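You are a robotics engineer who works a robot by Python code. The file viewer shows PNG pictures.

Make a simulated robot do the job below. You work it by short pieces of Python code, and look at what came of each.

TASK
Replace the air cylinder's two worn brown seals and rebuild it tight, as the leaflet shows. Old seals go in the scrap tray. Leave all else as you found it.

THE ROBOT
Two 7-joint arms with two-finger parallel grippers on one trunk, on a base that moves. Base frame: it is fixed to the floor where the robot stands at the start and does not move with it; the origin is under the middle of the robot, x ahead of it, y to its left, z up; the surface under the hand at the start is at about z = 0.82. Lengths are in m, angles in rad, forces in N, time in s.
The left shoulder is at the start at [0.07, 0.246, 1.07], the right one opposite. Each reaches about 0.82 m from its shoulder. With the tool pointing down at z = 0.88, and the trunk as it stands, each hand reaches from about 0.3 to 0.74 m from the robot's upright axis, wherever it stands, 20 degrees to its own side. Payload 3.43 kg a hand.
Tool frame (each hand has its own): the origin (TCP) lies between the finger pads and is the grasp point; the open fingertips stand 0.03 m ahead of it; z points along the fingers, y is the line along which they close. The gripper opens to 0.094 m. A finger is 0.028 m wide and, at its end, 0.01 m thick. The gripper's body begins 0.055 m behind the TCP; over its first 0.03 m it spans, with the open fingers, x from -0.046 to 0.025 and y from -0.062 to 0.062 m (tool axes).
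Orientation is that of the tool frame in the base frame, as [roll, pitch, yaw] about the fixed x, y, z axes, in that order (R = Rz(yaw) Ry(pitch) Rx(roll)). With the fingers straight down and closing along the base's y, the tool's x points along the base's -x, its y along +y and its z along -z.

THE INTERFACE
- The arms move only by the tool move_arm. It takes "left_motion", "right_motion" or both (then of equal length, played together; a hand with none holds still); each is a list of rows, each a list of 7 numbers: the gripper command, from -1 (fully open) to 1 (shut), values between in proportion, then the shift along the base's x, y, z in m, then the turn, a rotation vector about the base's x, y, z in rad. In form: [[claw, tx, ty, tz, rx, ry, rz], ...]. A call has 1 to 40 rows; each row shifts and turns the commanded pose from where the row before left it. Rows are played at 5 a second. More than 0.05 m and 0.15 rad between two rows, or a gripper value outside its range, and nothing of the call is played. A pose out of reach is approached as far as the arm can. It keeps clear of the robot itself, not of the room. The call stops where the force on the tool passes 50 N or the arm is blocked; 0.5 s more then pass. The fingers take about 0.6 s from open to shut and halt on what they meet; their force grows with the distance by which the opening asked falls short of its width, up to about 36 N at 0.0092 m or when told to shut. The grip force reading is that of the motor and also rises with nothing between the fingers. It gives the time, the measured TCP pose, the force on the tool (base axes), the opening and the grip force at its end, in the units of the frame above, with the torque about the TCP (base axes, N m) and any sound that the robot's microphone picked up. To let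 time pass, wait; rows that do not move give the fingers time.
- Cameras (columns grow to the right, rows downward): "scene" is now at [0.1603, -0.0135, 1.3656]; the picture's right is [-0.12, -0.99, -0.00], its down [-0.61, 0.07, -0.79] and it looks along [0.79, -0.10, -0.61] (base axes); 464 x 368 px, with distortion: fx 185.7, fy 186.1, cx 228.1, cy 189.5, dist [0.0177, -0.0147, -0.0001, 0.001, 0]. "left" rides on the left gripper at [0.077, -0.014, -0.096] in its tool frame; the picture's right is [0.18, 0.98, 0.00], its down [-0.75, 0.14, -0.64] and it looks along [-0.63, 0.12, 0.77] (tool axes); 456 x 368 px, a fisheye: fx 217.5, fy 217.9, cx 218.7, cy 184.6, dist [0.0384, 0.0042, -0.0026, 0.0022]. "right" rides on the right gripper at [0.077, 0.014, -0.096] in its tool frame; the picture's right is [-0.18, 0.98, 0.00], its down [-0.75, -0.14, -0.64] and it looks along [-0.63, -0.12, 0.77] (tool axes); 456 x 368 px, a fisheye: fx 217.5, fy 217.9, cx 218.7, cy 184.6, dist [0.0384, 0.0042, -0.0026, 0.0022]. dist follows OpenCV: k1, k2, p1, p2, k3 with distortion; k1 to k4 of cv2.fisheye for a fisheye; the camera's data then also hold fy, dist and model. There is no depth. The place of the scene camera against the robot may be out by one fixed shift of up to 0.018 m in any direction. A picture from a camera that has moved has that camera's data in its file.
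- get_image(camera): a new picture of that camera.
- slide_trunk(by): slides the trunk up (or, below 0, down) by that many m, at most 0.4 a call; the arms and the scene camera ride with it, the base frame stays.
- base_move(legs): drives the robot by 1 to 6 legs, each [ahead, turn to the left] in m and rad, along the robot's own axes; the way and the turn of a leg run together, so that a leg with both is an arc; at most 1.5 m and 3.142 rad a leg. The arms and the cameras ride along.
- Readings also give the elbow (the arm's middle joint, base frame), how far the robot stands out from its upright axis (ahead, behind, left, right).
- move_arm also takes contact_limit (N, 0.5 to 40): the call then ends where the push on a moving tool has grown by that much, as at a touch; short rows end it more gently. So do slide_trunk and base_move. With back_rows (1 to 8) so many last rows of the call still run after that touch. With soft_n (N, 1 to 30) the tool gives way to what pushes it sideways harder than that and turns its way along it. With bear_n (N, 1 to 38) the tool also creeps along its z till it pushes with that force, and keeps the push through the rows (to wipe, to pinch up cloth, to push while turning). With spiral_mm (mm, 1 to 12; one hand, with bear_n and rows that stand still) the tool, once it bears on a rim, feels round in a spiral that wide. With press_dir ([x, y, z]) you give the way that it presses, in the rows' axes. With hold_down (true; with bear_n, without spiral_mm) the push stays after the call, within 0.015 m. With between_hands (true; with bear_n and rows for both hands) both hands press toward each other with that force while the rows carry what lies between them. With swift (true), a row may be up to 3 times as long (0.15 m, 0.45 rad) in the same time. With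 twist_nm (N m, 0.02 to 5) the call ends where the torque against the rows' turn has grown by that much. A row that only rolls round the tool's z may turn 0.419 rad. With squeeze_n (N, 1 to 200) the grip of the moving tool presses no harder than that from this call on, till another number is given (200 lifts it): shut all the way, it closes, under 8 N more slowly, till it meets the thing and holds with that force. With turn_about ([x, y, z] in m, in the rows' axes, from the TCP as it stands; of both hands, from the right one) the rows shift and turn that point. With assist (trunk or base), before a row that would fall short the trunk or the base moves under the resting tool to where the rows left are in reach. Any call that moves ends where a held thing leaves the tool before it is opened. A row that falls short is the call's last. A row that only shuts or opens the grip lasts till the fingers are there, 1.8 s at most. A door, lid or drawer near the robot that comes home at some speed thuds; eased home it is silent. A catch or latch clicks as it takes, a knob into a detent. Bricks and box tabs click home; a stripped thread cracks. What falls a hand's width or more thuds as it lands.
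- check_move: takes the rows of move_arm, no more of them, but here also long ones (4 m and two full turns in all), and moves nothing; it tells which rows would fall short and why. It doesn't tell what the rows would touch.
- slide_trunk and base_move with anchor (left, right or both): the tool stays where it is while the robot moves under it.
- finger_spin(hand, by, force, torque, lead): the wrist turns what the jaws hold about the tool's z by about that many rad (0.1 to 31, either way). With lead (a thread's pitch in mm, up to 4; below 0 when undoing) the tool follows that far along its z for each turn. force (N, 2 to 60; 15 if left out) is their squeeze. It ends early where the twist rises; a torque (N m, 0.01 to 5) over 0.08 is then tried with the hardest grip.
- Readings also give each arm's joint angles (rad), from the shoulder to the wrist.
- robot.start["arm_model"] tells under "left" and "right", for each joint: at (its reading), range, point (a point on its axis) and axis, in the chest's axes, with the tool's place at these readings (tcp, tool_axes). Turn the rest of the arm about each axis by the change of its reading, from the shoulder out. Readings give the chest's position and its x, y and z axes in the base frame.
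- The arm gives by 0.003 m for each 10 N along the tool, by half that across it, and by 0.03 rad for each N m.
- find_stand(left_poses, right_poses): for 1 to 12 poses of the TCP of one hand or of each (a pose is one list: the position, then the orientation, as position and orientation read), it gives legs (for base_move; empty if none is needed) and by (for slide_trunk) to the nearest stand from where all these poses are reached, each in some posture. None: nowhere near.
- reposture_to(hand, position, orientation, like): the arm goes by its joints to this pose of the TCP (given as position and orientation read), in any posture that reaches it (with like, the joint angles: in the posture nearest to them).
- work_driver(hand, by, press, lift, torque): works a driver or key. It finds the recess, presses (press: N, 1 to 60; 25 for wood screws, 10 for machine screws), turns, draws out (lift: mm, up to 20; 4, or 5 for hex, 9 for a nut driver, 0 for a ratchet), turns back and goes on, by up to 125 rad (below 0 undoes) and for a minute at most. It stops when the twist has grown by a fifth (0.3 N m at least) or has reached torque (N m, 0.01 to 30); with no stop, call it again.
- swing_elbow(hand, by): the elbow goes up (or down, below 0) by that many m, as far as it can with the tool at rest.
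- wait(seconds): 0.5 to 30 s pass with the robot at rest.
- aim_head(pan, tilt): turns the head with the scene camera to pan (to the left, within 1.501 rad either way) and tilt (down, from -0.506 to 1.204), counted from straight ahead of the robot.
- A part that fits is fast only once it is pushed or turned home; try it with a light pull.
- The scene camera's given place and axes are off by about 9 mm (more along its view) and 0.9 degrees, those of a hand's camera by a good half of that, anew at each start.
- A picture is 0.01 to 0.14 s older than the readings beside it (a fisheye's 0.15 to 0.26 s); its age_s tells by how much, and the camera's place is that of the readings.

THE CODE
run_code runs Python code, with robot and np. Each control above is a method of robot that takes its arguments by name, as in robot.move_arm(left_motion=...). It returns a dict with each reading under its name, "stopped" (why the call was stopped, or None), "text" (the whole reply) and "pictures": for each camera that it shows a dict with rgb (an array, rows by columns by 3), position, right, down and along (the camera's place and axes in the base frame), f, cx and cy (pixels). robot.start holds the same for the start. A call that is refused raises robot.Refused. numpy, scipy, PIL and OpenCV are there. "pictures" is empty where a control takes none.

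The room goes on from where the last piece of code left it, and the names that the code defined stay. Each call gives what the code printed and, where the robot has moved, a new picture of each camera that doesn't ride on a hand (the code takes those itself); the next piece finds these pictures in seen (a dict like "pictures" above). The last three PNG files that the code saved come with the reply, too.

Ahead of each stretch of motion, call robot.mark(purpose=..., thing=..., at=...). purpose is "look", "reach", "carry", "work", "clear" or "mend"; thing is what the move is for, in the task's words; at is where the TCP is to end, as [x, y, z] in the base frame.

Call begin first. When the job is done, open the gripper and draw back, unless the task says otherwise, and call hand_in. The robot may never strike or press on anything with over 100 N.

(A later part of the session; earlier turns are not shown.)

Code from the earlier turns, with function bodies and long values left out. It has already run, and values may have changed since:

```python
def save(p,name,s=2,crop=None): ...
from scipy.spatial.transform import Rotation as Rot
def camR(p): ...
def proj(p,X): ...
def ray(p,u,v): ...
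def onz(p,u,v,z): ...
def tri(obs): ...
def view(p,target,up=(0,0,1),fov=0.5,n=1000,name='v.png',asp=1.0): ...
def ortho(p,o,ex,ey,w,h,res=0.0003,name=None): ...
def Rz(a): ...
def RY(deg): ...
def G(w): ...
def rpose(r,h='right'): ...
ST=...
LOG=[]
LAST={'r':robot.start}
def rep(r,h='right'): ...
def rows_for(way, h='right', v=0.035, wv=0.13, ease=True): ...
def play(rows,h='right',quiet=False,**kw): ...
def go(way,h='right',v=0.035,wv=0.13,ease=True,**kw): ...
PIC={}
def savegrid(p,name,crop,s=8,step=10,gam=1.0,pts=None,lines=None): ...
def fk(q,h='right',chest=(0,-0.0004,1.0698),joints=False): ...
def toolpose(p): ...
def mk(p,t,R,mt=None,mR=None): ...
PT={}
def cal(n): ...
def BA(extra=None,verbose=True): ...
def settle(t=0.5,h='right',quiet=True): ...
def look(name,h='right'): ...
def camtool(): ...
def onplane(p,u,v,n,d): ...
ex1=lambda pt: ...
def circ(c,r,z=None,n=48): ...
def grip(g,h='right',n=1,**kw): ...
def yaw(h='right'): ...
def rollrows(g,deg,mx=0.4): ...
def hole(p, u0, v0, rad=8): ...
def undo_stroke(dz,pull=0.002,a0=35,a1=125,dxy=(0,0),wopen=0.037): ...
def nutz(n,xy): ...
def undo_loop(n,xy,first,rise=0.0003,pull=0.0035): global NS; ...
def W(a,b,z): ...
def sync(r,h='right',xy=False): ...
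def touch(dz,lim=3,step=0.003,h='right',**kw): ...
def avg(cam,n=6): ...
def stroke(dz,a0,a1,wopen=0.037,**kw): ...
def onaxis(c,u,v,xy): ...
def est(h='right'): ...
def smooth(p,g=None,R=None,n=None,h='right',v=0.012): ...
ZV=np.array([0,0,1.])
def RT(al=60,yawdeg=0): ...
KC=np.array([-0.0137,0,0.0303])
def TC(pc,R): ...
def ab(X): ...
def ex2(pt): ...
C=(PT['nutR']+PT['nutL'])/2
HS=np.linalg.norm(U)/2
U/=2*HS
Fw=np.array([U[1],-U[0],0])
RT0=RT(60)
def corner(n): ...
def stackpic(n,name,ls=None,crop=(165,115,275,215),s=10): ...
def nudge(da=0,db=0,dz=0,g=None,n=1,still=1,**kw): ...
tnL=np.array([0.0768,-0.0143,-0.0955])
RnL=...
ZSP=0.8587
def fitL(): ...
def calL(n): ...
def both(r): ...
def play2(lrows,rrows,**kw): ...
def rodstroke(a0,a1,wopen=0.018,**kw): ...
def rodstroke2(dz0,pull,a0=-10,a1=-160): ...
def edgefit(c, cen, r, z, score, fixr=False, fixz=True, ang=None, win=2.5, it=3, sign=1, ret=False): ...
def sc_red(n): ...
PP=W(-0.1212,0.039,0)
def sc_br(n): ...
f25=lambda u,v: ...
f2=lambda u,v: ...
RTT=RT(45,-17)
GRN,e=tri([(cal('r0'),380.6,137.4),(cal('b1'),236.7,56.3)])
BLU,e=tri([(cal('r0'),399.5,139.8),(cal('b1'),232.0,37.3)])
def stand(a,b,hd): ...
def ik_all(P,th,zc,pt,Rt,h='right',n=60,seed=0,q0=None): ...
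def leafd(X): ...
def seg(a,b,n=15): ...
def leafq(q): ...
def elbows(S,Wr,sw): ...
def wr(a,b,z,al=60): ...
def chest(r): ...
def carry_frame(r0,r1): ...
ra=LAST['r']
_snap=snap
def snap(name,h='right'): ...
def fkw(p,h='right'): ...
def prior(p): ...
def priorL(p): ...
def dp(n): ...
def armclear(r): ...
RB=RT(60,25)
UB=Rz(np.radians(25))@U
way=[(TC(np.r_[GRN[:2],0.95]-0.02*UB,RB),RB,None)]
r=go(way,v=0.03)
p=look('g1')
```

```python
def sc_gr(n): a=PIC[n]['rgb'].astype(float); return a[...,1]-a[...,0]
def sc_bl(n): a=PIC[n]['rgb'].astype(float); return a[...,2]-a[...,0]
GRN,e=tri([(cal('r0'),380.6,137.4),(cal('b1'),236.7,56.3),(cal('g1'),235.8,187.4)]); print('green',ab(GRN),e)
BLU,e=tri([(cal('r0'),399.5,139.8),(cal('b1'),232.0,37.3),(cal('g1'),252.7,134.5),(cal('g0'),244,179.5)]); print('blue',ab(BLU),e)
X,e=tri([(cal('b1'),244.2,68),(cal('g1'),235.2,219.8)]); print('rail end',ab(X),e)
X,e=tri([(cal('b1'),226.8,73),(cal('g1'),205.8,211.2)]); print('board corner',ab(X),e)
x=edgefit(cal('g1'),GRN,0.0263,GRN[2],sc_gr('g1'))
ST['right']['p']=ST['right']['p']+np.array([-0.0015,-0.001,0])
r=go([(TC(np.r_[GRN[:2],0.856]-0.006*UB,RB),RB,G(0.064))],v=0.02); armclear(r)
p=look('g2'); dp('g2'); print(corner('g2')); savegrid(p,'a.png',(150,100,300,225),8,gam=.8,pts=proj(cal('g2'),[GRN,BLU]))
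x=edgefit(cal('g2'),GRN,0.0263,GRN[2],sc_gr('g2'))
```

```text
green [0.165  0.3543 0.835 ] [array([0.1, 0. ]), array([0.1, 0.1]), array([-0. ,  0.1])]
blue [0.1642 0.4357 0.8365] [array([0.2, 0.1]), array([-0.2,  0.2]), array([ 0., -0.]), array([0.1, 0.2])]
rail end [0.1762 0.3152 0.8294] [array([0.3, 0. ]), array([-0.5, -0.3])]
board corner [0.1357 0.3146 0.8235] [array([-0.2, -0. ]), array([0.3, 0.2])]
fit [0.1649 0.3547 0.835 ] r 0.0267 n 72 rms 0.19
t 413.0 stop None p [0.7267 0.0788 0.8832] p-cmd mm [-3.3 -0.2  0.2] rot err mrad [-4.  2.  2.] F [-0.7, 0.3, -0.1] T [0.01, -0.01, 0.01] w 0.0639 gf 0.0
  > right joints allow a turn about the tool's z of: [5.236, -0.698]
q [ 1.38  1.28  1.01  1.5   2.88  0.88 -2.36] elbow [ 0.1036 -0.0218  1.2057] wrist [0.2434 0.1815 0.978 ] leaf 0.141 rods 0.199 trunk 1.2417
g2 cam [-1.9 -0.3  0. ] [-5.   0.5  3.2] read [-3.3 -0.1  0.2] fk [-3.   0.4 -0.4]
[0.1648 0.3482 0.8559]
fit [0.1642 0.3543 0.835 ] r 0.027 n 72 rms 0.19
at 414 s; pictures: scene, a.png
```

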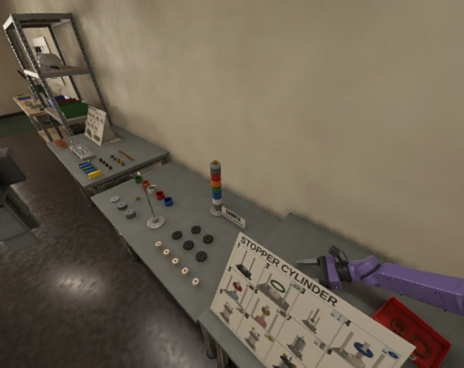

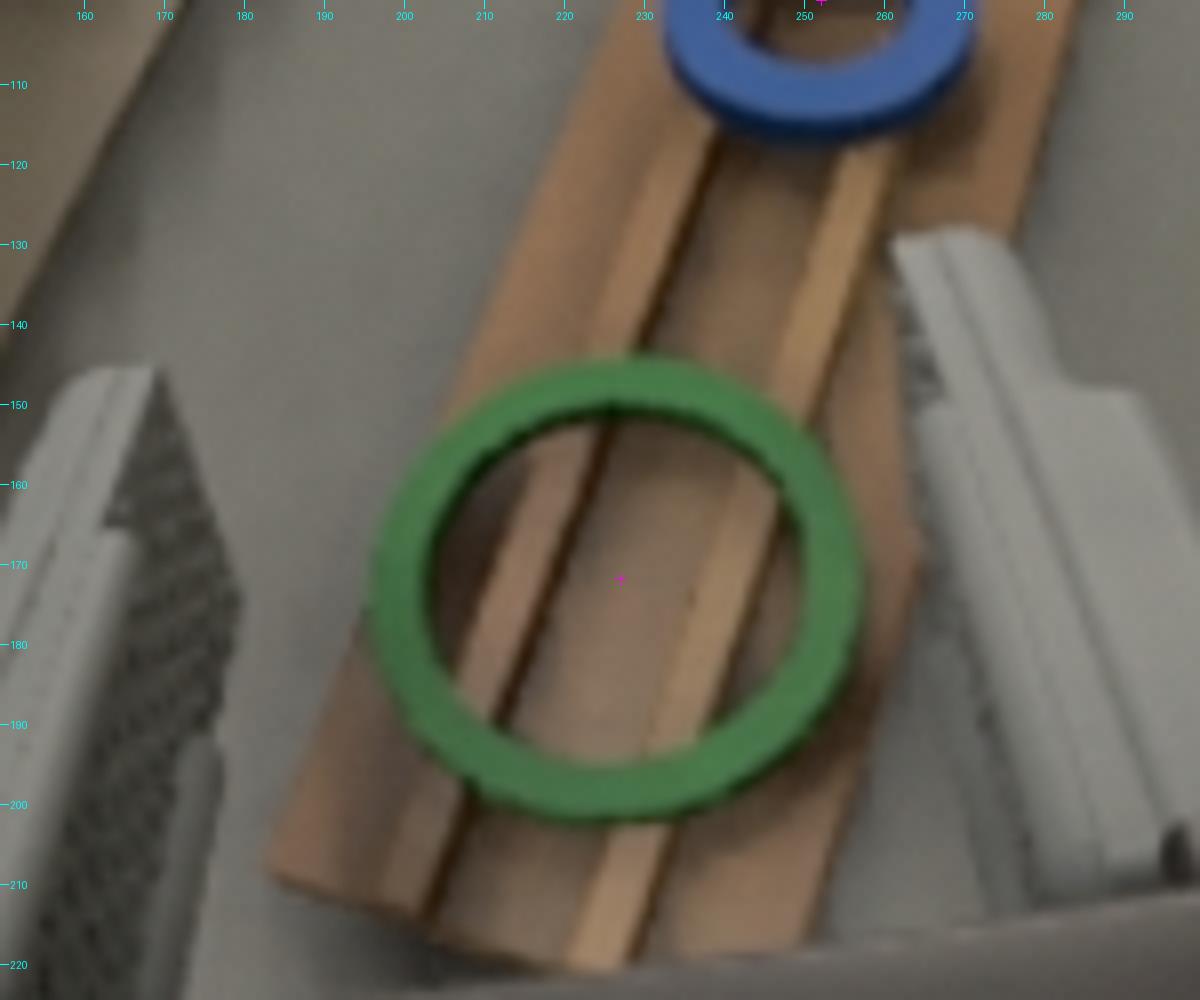

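```python
G0=W(0.1645,0.3543,0)
tgt=G0+0.001*UB+[0,0,0.8292]
rows=smooth(TC(tgt,RB)+np.array([0.001,0,0]),n=7); print(robot.check_move(right_motion=rows)['text'])
r=play(rows,contact_limit=3); armclear(r)
p=look('g3'); dp('g3'); print(corner('g3'),ab(tgt)); savegrid(p,'a.png',(150,100,300,225),8,gam=.8)
x=edgefit(cal('g3'),GRN,0.0263,0.835,sc_gr('g3'),ang=list(range(-100,110,5)))
def intool(n,X):
    t,R=prior(PIC[n]); k=t+R@KC; y=R[:,1]; ud=np.cross(ZV,y); d=np.array(X)-k
    return np.round(np.array([d@y,d@ud,d[2]])*1e3,1)
print('ring centre from corner (side, ahead, up) mm',intool('g3',x[[0,1,3]]))
```

```text
every row is in reach
t 415.6 stop None p [0.7275 0.0857 0.8554] p-cmd mm [-1.3 -0.2 -0.8] rot err mrad [-4.  2.  3.] F [-0.8, 0.2, -0.4] T [-0.04, -0.02, 0.0] w 0.0639 gf 0.1
  > right joints allow a turn about the tool's z of: [5.236, -0.698]
q [ 1.07  1.24  1.32  1.42  2.8   0.89 -2.34] elbow [ 0.1002 -0.0145  1.1776] wrist [0.2418 0.1888 0.951 ] leaf 0.13 rods 0.18 trunk 1.243
g3 cam [-1.  -0.3  0. ] [-3.   4.   2.9] read [-1.3 -0.1 -0.6] fk [-1.3  0.4 -0.8]
[0.1638 0.355  0.8287] [0.1641 0.3552 0.8292]
fit [0.1647 0.3544 0.835 ] r 0.027 n 42 rms 0.15
ring centre from corner (side, ahead, up) mm [ 0.5 -0.9  6.3]
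at 416 s; pictures: scene, a.png
```

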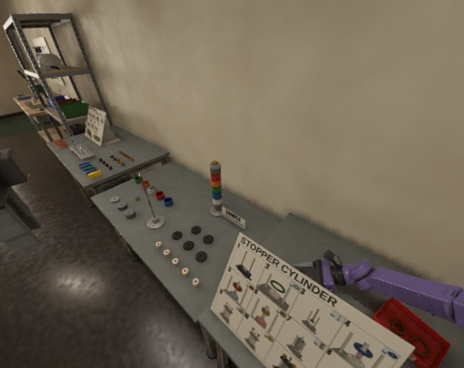

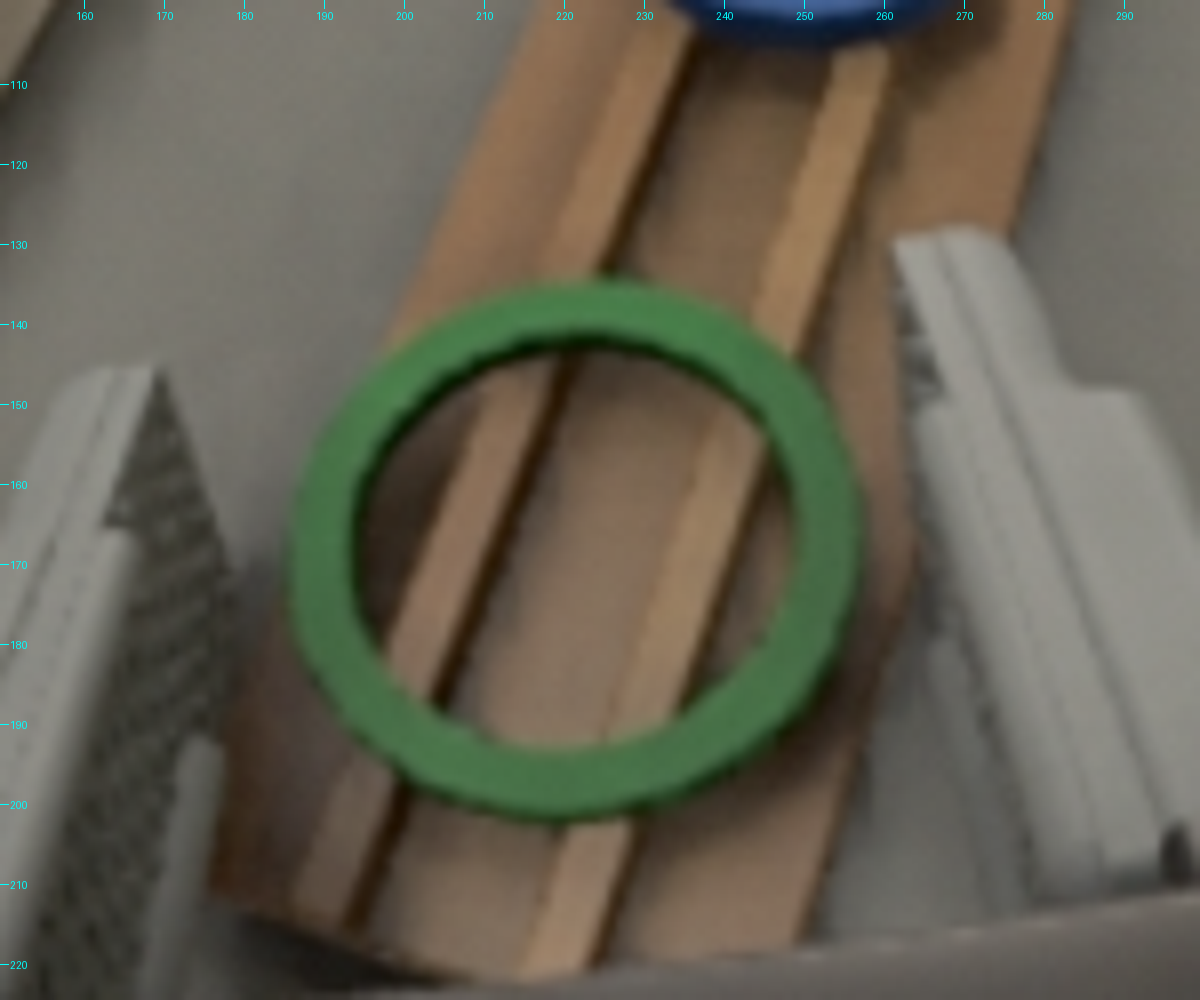

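```python
r=grip(1,n=2,squeeze_n=14)
robot.mark(purpose='carry',thing='new green O-ring',at=list(TC(W(0,0.001,0.85),RT0)))
if 0.049<r['right_gripper_width']<0.055:
    p0=ST['right']['p'].copy()
    r=go([(p0+[0,0,0.03],None,1),(p0+[0,0,0.20]-0.01*UB,None,1)],v=0.03); armclear(r)
p=look('g4'); savegrid(p,'a.png',(150,100,300,225),8,gam=.8); save(p,'b.png',2)
```

```text
t 417.4 stop None p [0.7272 0.0855 0.8554] p-cmd mm [-1.6 -0.4 -0.8] rot err mrad [-4.  2.  3.] F [0.2, 1.6, -0.7] T [0.01, 0.02, 0.02] w 0.0521 gf 12.7
  > right joints allow a turn about the tool's z of: [5.236, -0.698]
t 419.7 stop None p [0.7305 0.0769 1.0565] p-cmd mm [-0.7  0.7  0.3] rot err mrad [-4.  2.  2.] F [-0.4, 1.3, 0.6] T [-0.01, 0.0, 0.02] w 0.0521 gf 12.7
  > right joints allow a turn about the tool's z of: [4.712, -1.222]
q [ 1.41  1.59  1.48  1.81  2.32  1.05 -1.74] elbow [ 0.0673 -0.0922  1.236 ] wrist [0.2466 0.1794 1.1536] leaf 0.15 rods 0.233 trunk 1.2426
at 420 s; pictures: scene, a.png, b.png
```

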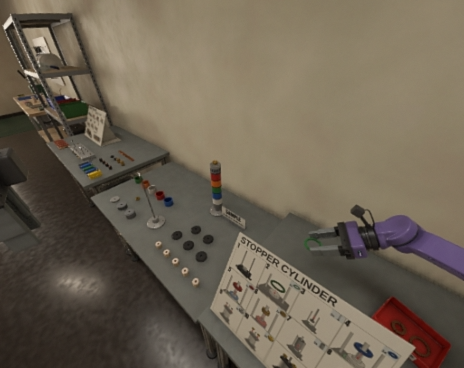

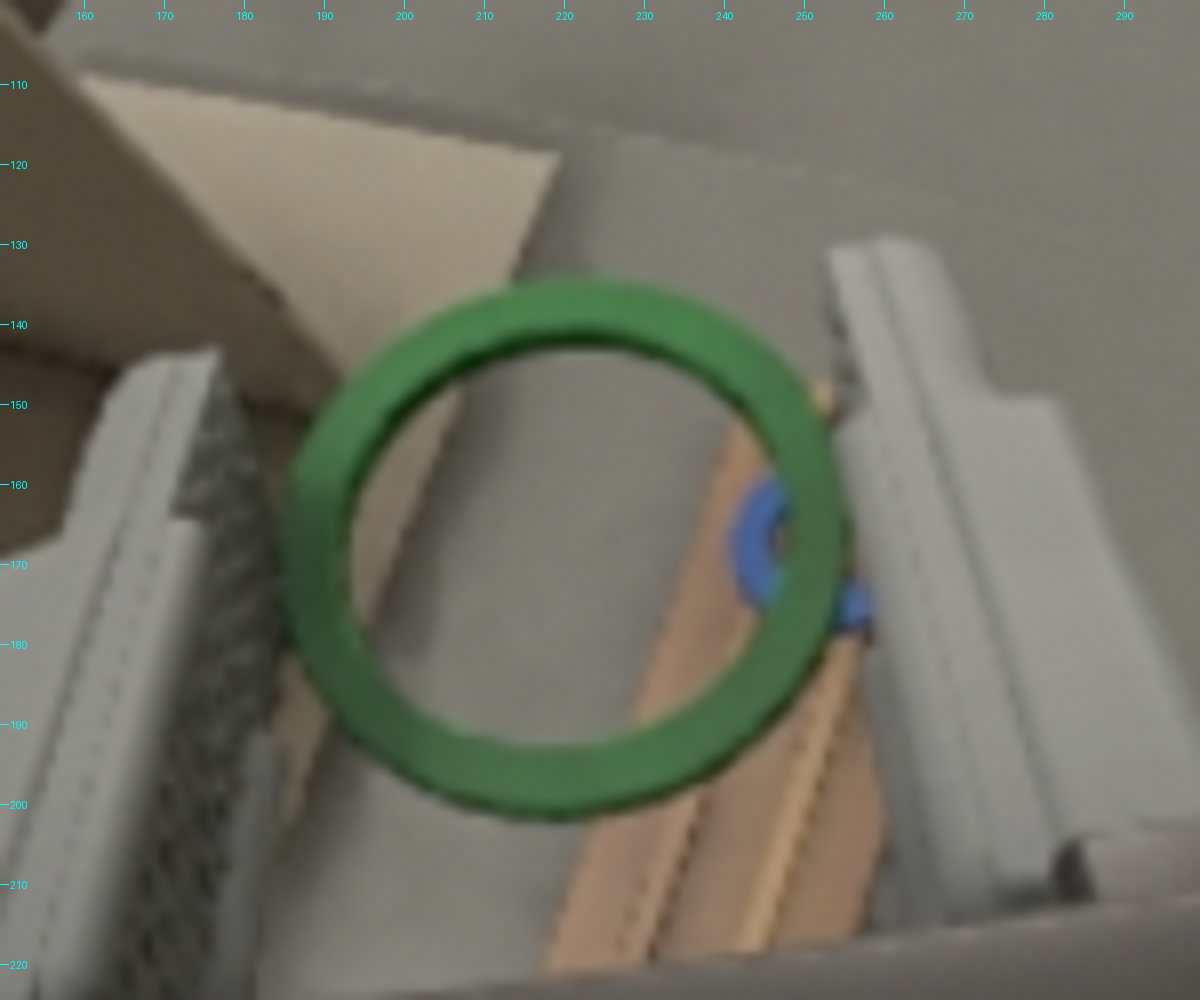

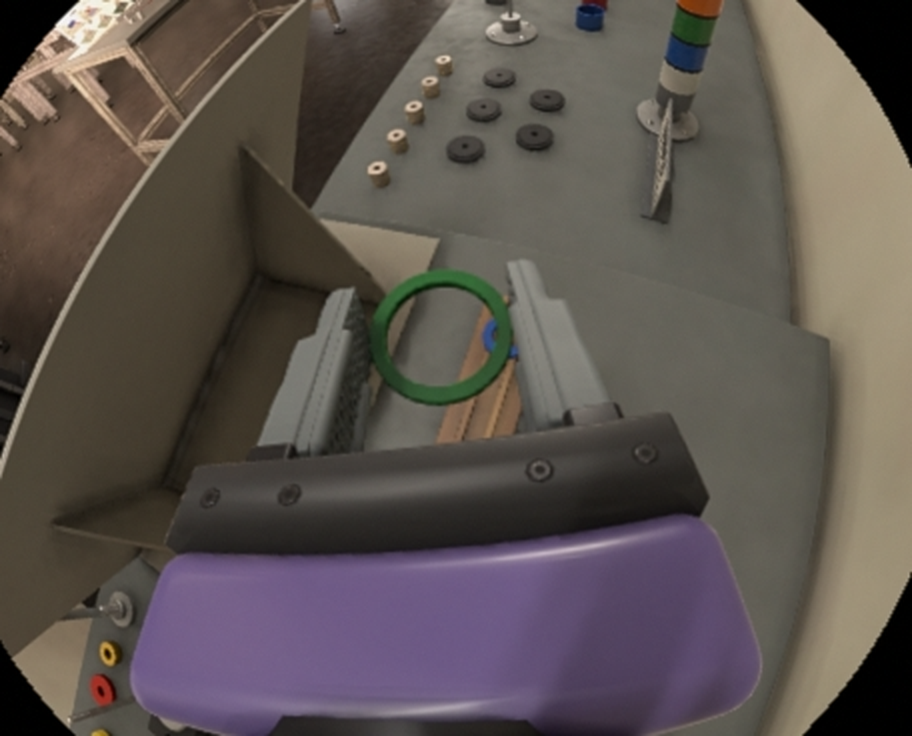

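```python
def turn(a):
    ra=LAST['r']; r=robot.base_move(legs=[[0.0,a]]); print(r['time'],r['stopped'],r['robot x, y, heading']); r=settle(); carry_frame(ra,r); rep(r); print('axis',ab(r['chest position'])); return r
r=turn(-0.82); armclear(r)
way=[(TC(W(0.02,-0.005,1.01),RT0),RT0,1),(TC(W(0,0.001,0.995),RT0),None,1)]
print(robot.check_move(right_motion=rows_for(way+[(TC(W(0,0.001,0.85),RT0),None,1)]))['text'])
r=go(way,v=0.03); armclear(r)
p=look('g5'); dp('g5'); print(corner('g5'))
savegrid(p,'a.png',(150,80,300,225),8,gam=.8,pts=proj(cal('g5'),[PT['nutL'],PT['nutR'],PT['lfB'],PT['lfF'],W(0,0,ZSP)]))
```

```text
422.9 None [0.1396, 0.0483, -0.158]
t 423.4 stop None p [ 0.5649 -0.3618  1.0557] p-cmd mm [-0.1  2.7 -0.5] rot err mrad [-1.  4.  2.] F [0.1, 0.5, -0.2] T [-0.02, 0.01, -0.01] w 0.0521 gf 12.5
axis [-0.3985  0.1897  1.2426]
q [ 1.41  1.58  1.47  1.81  2.32  1.05 -1.74] elbow [-0.2853 -0.3427  1.2359] wrist [ 0.0351 -0.2872  1.1522] leaf 0.25 rods 0.157 trunk 1.2426
every row is in reach
t 425.6 stop None p [ 0.4907 -0.2302  1.0215] p-cmd mm [-1.2  1.3 -0.5] rot err mrad [-5.  8.  2.] F [-0.7, -0.5, 0.8] T [0.04, 0.0, 0.01] w 0.0521 gf 12.9
  > right joints allow a turn about the tool's z of: [4.712, -1.047]
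q [ 1.39  1.54  1.37  2.09  2.24  1.04 -1.84] elbow [-0.2737 -0.341   1.2302] wrist [-4.000e-04 -1.814e-01  1.118e+00] leaf 0.122 rods 0.023 trunk 1.2426
g5 cam [-0.   0.2 -0.4] [-4.1  5.6  5.6] read [-1.3  1.  -0.5] fk [-0.5  1.   0.4]
[-0.001   0.0015  0.9947]
at 426 s; pictures: scene, a.png
```

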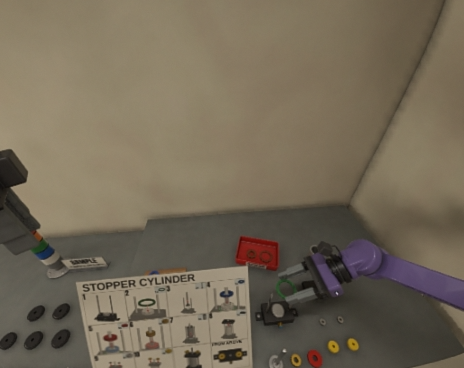

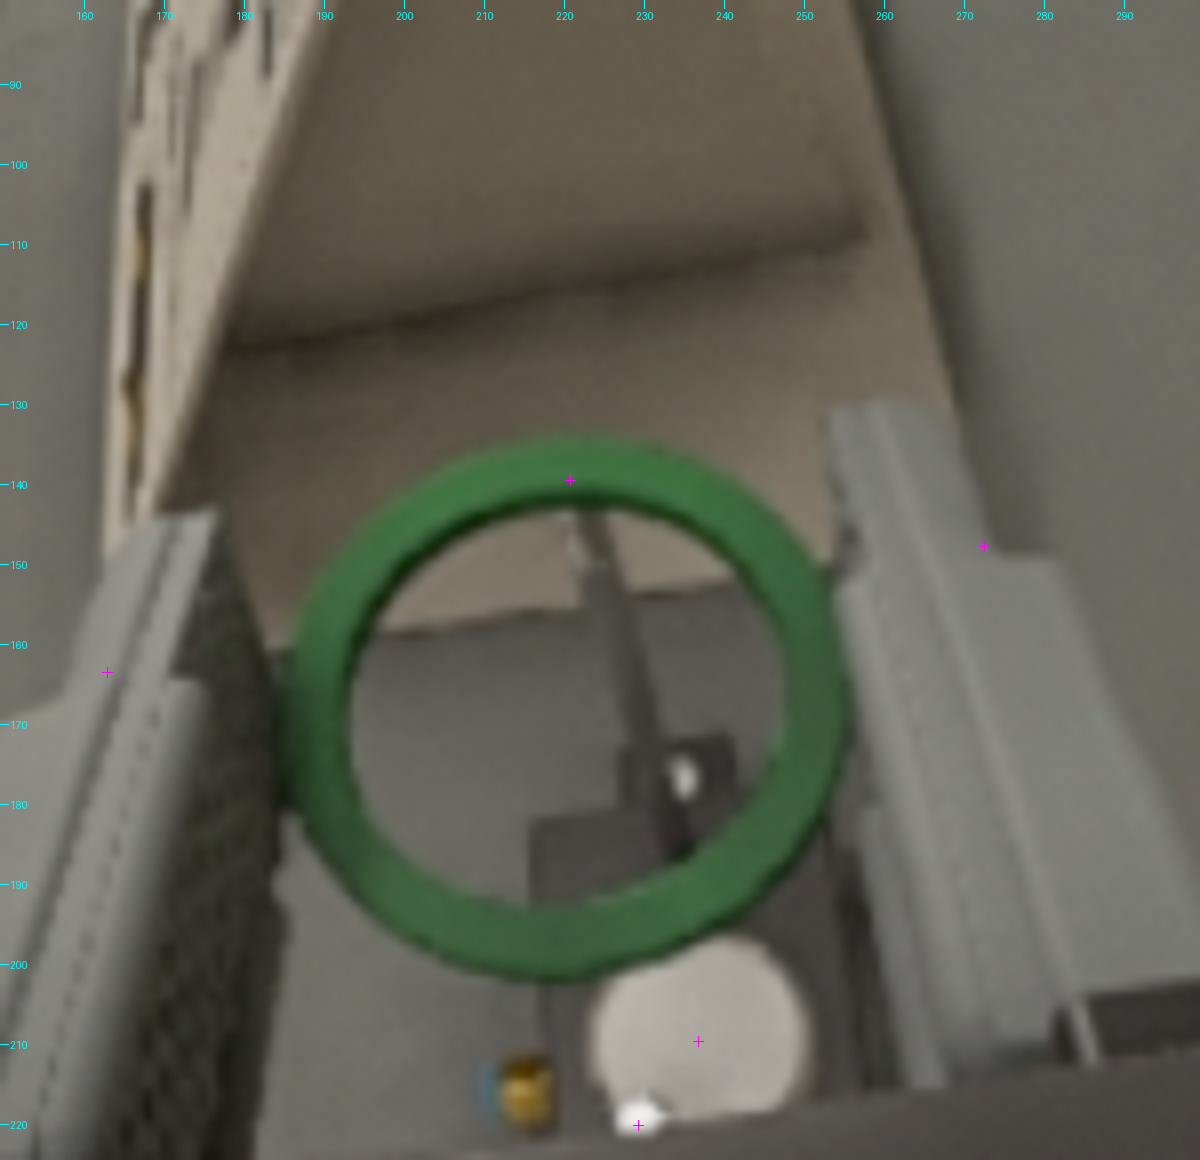

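```python
r=play(smooth(TC(W(0.0003,0.0006,0.866),RT0),n=12))
p=look('g6'); dp('g6'); print(corner('g6'))
cg=cal('g6'); t,R=prior(p); k=t+R@KC
xr=edgefit(cg,k-0.001*U,0.027,k[2]+0.0063,sc_gr('g6'),ang=list(range(-30,100,5))+list(range(200,260,5)),fixr=True)
xs=edgefit(cg,C,0.018,ZSP,PIC['g6']['rgb'][...,2].astype(float),ang=list(range(-40,110,5)))
savegrid(p,'a.png',(150,110,295,225),8,gam=.7,lines=[proj(cg,circ(C,0.018,ZSP)),proj(cg,[W(0.0272,0.0467,0.8494),W(-0.0272,0.0467,0.8494),PT['nutR']])])
```

```text
t 428.6 stop None p [ 0.4923 -0.2318  0.8924] p-cmd mm [ 0.2  0.2 -0.6] rot err mrad [-2.  7.  0.] F [0.2, 0.3, 0.4] T [0.01, -0.01, 0.02] w 0.0521 gf 12.5
  > right joints allow a turn about the tool's z of: [5.411, -0.873]
g6 cam [-1.9 -1.1 -0.5] [-3.5  8.1  3.7] read [ 0.4  0.4 -1.1] fk [-0.5 -0.  -0. ]
[-5.000e-04  1.000e-04  8.654e-01]
fit [-1.100e-03 -1.000e-04  8.717e-01] r 0.027 n 37 rms 0.49
fit [1.000e-04 1.500e-03 8.587e-01] r 0.0171 n 28 rms 0.72
at 429 s; pictures: scene, a.png
```

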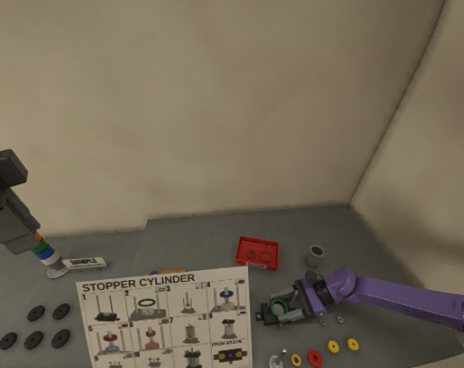

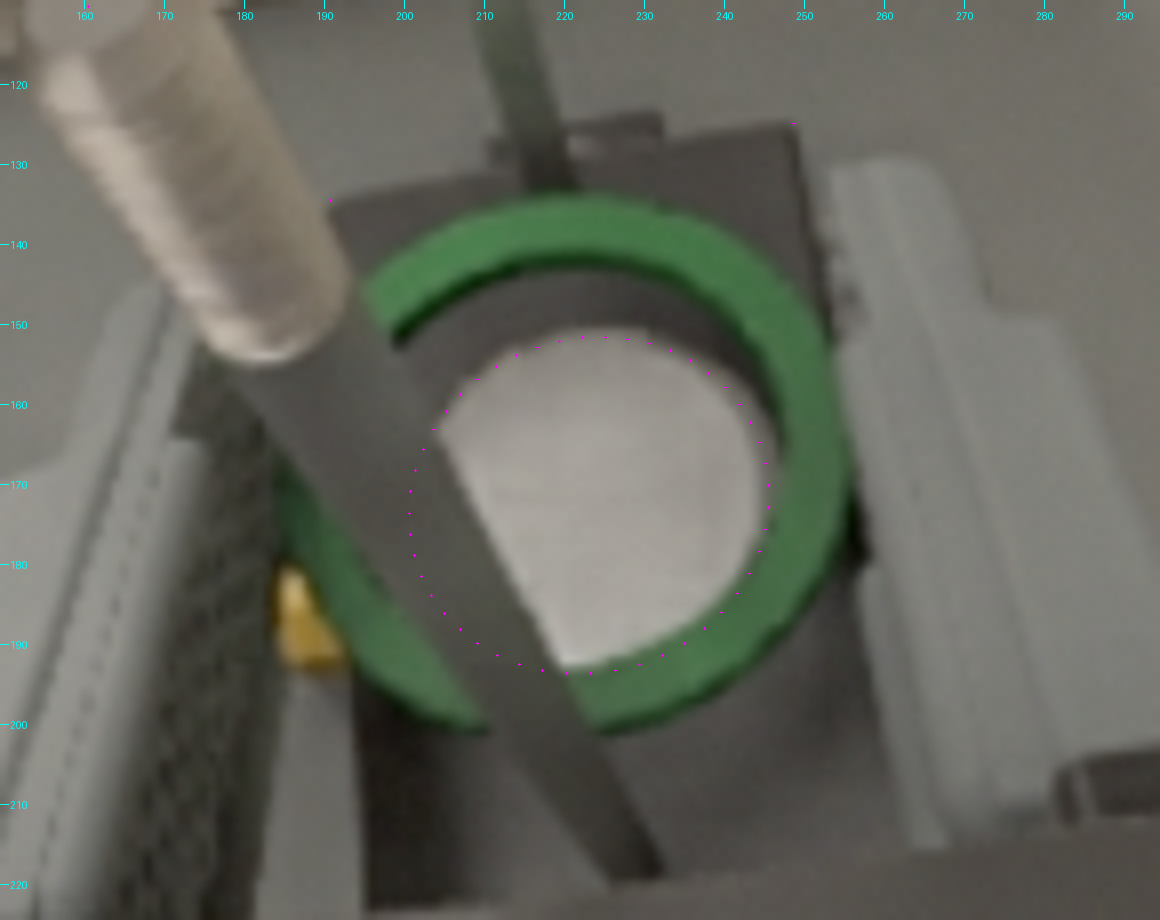

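```python
d=0.0006*Fw+0.0004*U
r=play([[1,d[0]/2,d[1]/2,-0.002,0,0,0]]*2+[[1,0,0,-0.002,0,0,0]]*9,contact_limit=3,quiet=True)
if r['stopped']: sync(r)
rep(r)
p=look('g7'); dp('g7'); print(corner('g7')); savegrid(p,'a.png',(150,110,295,225),8,gam=.7)
```

```text
t 431.7 stop stopped in row 11 (right hand): the force on the tool changed by as much as was asked; the commanded pose now lies on the row's line, as far along as the tool got p [ 0.491  -0.2307  0.8766] p-cmd mm [-1.7  1.   0. ] rot err mrad [-0.  6.  3.] F [-0.1, 0.6, 0.8] T [0.01, -0.07, 0.01] w 0.0521 gf 12.3
  > right joints allow a turn about the tool's z of: [5.411, -0.873]
  > stopped in row 11 (right hand): the force on the tool changed by as much as was asked; the commanded pose now lies on the row's line, as far along as the tool got
g7 cam [-2.5  1.5  0.5] [-3.4  6.9  3.7] read [-1.7  1.1  0. ] fk [-1.3  1.3  1.2]
[-0.0014  0.0018  0.8501]
at 432 s; pictures: scene, a.png
```

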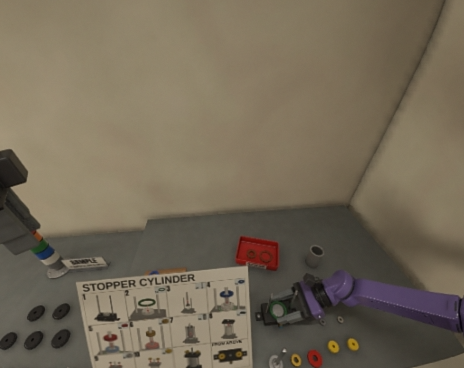

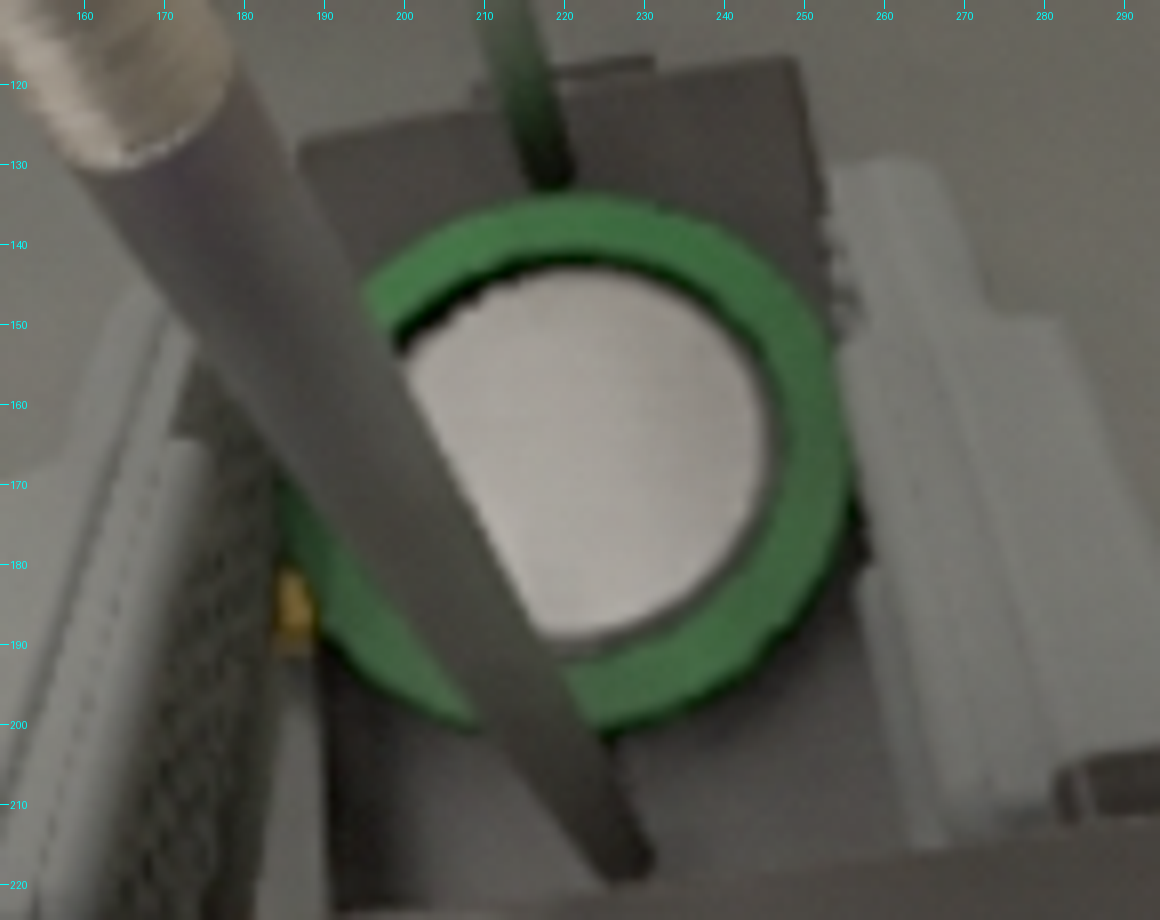

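```python
import inspect
robot.mark(purpose='clear',thing='green O-ring',at=[float(x) for x in ST['right']['p']])
r=play([[G(0.062),0,0,0,0,0,0]]*3)
p=look('g8'); stackpic('g8','a.png',[circ(W(0,0,0.8545),0.02625),circ(W(0,0,ZSP),0.019)],crop=(135,85,305,235),s=6)
save(p,'b.png',2)
s=avg('scene',3); save(s,'c.png',2)
```

```text
t 433.2 stop None p [ 0.4911 -0.2307  0.8764] p-cmd mm [-1.6  1.  -0.2] rot err mrad [-0.  6.  1.] F [-0.1, -0.7, 0.3] T [-0.03, -0.01, -0.01] w 0.0621 gf 0.0
  > right joints allow a turn about the tool's z of: [5.411, -0.873]
g8 corner [-0.0013  0.0021  0.85  ] cmd [0.0009 0.001  0.8496]
0.8003537293853074
at 434 s; pictures: scene, a.png, b.png, c.png
```

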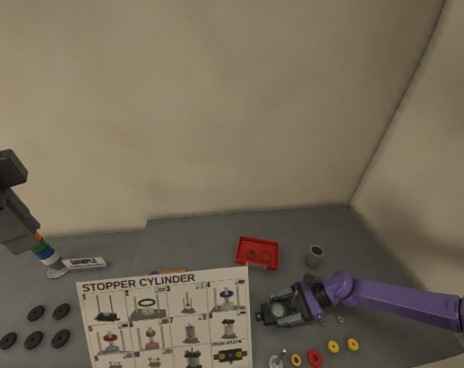

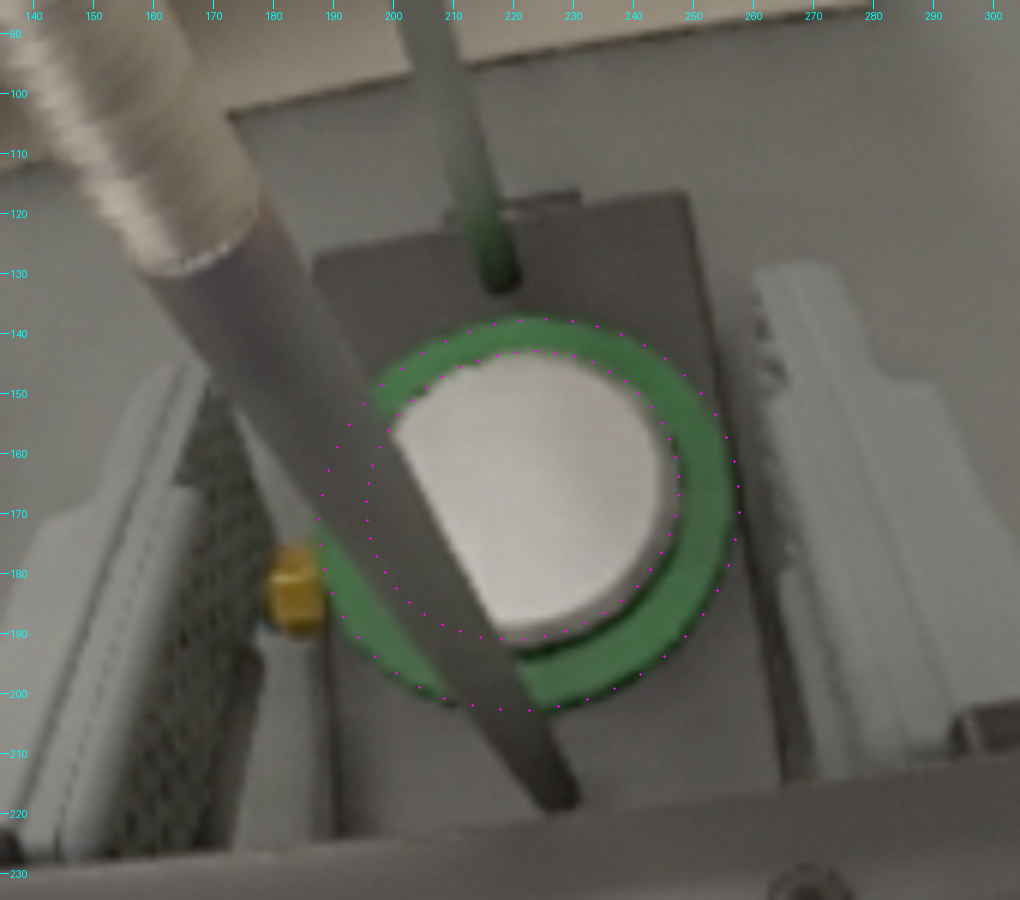

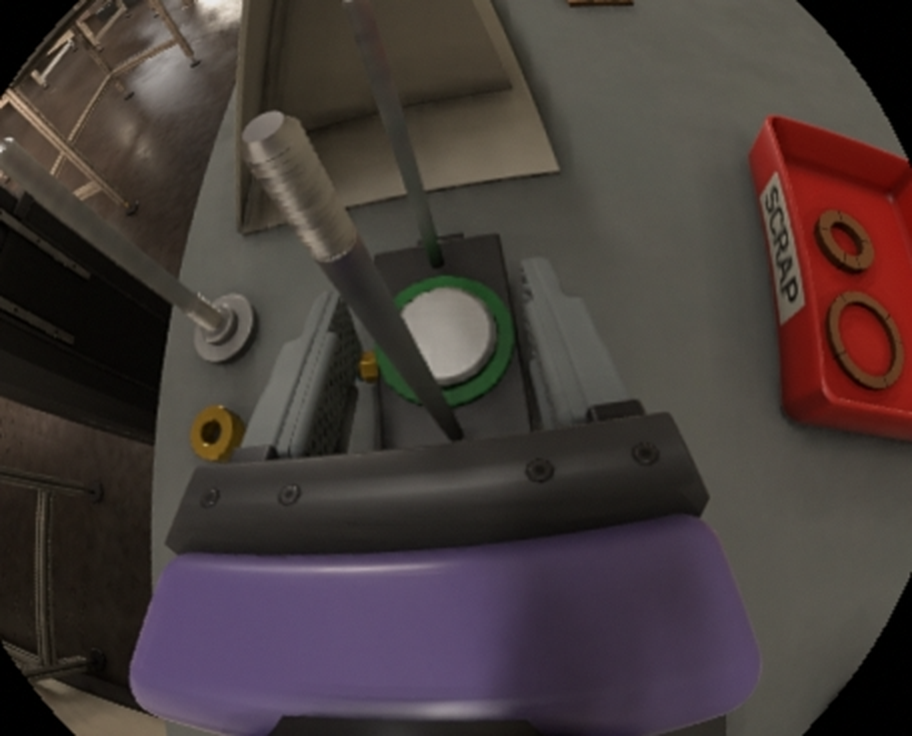

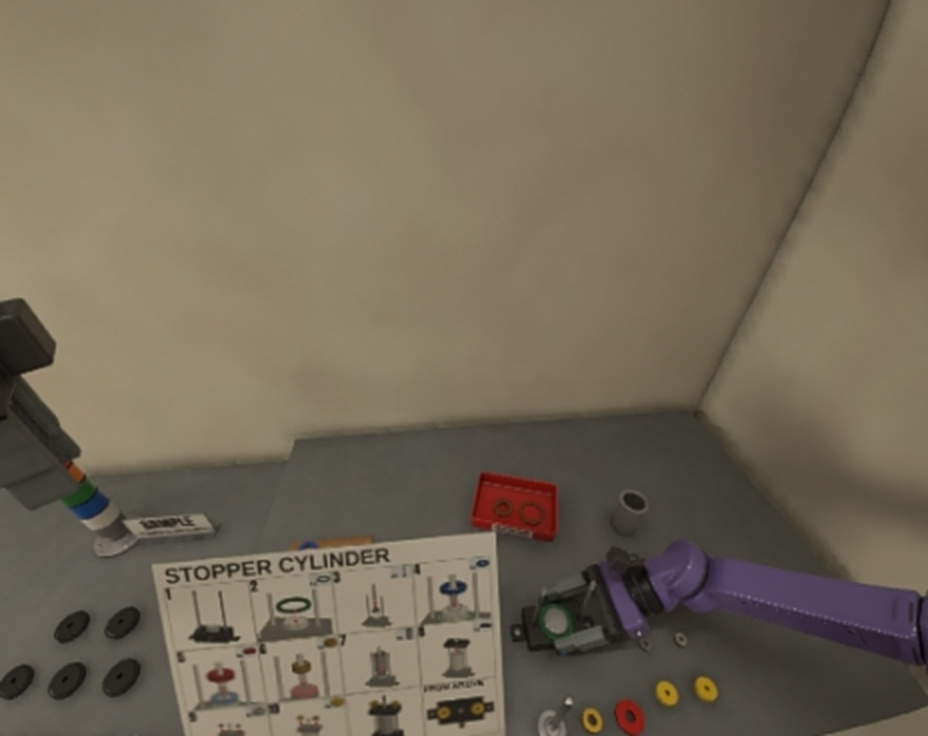

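```python
c=cal('g8'); 
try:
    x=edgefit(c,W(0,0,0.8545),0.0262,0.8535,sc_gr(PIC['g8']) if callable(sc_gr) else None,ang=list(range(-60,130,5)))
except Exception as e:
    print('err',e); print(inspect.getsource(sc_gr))
for i,(h,p,R,r) in enumerate(LOG[-60:]):
    if h=='right':
        print(len(LOG)-60+i,r['time'],'corner',ab(p+R@KC),'z',np.round(R[:,2],2),'w',r['right_gripper_width'],'F',r['right_wrist_force'],'q',np.round(r['right_joint angles'],2))
print(PP if 'PP' in globals() else None)
```

```text
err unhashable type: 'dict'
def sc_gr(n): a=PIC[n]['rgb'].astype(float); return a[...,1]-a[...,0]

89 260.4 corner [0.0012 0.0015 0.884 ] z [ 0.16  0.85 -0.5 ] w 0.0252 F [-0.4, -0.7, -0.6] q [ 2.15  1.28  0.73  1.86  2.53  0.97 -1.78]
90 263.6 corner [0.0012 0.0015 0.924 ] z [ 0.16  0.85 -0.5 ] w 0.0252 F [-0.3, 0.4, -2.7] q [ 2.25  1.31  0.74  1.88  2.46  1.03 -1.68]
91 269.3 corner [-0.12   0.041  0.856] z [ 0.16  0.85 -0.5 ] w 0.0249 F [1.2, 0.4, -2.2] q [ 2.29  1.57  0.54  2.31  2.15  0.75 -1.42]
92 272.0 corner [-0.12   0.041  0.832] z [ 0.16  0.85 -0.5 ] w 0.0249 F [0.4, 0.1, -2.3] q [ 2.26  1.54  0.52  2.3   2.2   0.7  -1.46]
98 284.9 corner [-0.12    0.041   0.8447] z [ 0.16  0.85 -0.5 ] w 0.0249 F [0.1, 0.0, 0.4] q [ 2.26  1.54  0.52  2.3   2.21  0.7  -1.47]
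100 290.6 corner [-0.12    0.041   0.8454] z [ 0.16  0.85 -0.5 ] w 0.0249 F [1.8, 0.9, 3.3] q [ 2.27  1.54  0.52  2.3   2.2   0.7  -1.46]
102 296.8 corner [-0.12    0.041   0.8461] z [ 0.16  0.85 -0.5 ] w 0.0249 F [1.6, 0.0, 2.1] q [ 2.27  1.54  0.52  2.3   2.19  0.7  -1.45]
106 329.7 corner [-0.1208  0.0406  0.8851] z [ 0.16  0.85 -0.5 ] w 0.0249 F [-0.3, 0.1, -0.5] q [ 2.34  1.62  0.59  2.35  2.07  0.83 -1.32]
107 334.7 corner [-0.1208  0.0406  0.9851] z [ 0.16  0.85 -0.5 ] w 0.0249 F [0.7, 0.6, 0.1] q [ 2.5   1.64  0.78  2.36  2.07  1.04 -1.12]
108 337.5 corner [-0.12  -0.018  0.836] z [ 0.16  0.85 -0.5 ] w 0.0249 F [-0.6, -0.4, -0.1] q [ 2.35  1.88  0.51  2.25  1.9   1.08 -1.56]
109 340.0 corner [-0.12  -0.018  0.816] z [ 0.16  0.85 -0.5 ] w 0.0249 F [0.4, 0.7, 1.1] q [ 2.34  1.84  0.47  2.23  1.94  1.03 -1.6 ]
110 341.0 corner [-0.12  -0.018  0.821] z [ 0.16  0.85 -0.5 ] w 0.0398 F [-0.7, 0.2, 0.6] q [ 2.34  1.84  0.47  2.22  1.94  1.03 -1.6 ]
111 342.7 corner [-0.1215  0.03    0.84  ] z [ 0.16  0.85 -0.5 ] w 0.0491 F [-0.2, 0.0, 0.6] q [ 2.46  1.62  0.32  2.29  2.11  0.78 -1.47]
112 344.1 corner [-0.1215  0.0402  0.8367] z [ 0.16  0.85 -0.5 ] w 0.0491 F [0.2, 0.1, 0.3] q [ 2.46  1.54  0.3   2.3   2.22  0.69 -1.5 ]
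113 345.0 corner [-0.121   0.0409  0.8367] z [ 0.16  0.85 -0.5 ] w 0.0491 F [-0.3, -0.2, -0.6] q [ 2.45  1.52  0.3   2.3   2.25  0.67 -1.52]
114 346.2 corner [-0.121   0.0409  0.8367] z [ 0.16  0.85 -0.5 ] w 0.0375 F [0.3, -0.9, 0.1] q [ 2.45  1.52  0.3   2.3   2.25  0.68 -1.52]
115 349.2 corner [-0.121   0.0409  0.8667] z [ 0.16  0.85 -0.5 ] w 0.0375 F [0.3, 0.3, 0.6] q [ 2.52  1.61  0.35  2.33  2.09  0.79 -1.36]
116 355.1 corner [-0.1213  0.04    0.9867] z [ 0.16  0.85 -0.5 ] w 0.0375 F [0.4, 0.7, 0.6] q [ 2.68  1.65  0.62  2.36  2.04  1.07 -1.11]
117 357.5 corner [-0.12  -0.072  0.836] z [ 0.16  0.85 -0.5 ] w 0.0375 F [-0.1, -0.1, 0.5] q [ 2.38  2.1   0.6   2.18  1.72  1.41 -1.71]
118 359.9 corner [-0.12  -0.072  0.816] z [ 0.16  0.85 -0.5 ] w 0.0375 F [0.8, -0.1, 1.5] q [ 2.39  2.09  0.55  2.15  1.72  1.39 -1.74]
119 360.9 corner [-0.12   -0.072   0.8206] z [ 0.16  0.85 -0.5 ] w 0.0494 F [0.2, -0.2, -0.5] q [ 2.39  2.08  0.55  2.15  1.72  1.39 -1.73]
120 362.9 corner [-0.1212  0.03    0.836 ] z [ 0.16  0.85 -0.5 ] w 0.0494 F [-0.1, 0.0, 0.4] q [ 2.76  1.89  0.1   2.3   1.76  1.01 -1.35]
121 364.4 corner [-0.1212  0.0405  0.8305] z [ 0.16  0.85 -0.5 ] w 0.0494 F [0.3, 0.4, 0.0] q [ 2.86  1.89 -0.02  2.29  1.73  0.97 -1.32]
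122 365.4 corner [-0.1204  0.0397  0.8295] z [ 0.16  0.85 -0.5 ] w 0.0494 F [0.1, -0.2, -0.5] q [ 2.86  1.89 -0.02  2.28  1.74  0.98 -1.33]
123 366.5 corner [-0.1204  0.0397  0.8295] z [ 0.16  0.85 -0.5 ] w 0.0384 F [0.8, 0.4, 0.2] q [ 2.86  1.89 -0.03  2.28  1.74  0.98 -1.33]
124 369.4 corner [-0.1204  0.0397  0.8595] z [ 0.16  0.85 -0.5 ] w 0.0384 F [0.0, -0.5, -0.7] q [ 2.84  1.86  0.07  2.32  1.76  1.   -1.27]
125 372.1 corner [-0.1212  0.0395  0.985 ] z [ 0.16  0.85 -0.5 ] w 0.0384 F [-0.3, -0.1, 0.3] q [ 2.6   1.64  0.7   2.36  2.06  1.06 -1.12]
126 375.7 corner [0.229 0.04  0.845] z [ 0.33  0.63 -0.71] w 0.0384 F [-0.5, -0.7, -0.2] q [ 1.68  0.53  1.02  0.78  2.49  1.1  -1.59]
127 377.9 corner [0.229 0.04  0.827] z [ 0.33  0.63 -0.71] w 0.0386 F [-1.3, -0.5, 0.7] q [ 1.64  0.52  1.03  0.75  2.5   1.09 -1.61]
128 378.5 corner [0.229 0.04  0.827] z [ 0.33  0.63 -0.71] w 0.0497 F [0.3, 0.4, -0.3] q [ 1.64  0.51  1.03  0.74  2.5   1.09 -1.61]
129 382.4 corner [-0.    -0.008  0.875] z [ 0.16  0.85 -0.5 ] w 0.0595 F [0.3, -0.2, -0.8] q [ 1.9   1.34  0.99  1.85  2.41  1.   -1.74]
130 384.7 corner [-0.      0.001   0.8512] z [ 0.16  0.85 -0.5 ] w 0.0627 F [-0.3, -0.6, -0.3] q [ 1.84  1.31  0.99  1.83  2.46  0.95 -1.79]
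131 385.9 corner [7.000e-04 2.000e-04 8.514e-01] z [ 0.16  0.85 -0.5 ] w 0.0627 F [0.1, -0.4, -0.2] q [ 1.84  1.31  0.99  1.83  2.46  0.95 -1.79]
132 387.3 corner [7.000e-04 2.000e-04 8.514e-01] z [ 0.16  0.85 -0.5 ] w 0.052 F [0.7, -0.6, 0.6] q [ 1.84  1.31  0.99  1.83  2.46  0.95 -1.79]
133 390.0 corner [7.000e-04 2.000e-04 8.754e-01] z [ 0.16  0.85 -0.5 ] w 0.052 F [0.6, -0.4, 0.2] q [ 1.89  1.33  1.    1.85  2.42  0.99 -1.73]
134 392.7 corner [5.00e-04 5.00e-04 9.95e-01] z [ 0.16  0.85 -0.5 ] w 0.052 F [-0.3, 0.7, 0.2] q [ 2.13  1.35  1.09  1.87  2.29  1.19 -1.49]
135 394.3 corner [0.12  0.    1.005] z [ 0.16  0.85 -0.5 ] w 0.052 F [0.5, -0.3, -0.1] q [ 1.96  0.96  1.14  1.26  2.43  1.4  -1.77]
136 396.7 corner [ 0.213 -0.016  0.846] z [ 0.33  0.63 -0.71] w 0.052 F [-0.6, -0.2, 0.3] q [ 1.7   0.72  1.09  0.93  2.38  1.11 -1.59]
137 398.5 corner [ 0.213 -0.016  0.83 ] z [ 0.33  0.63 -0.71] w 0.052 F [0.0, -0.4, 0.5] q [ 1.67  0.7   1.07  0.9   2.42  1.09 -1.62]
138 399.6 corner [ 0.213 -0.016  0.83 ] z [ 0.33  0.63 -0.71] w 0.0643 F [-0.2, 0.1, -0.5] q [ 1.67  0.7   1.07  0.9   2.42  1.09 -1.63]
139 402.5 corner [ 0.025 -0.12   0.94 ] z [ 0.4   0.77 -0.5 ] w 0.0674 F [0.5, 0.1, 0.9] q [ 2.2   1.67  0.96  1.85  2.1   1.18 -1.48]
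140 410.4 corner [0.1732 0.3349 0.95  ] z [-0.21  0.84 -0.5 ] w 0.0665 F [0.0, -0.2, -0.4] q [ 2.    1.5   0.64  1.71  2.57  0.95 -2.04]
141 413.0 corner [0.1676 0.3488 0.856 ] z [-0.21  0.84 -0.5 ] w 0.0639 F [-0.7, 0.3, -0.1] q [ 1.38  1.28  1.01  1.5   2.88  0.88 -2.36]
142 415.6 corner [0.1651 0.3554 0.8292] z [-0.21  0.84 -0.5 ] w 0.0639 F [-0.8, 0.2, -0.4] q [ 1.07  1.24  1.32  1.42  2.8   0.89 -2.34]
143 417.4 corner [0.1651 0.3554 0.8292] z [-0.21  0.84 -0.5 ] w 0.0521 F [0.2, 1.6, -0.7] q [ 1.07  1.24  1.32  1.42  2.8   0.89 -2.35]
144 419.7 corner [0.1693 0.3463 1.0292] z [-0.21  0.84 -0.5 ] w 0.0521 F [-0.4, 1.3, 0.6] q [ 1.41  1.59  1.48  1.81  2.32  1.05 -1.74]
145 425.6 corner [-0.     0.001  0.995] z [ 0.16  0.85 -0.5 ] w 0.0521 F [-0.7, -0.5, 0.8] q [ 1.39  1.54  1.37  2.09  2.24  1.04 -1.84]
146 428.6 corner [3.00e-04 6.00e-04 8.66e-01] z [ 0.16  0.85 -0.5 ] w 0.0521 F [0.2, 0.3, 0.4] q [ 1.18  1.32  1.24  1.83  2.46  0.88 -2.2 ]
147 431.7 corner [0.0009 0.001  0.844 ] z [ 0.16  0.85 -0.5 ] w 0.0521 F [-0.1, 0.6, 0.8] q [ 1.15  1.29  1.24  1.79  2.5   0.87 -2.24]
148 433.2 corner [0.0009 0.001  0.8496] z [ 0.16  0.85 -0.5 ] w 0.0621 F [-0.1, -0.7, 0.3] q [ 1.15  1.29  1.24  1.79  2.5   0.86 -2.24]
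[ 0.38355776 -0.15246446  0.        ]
at 434 s; pictures: none, as the robot has not moved
```

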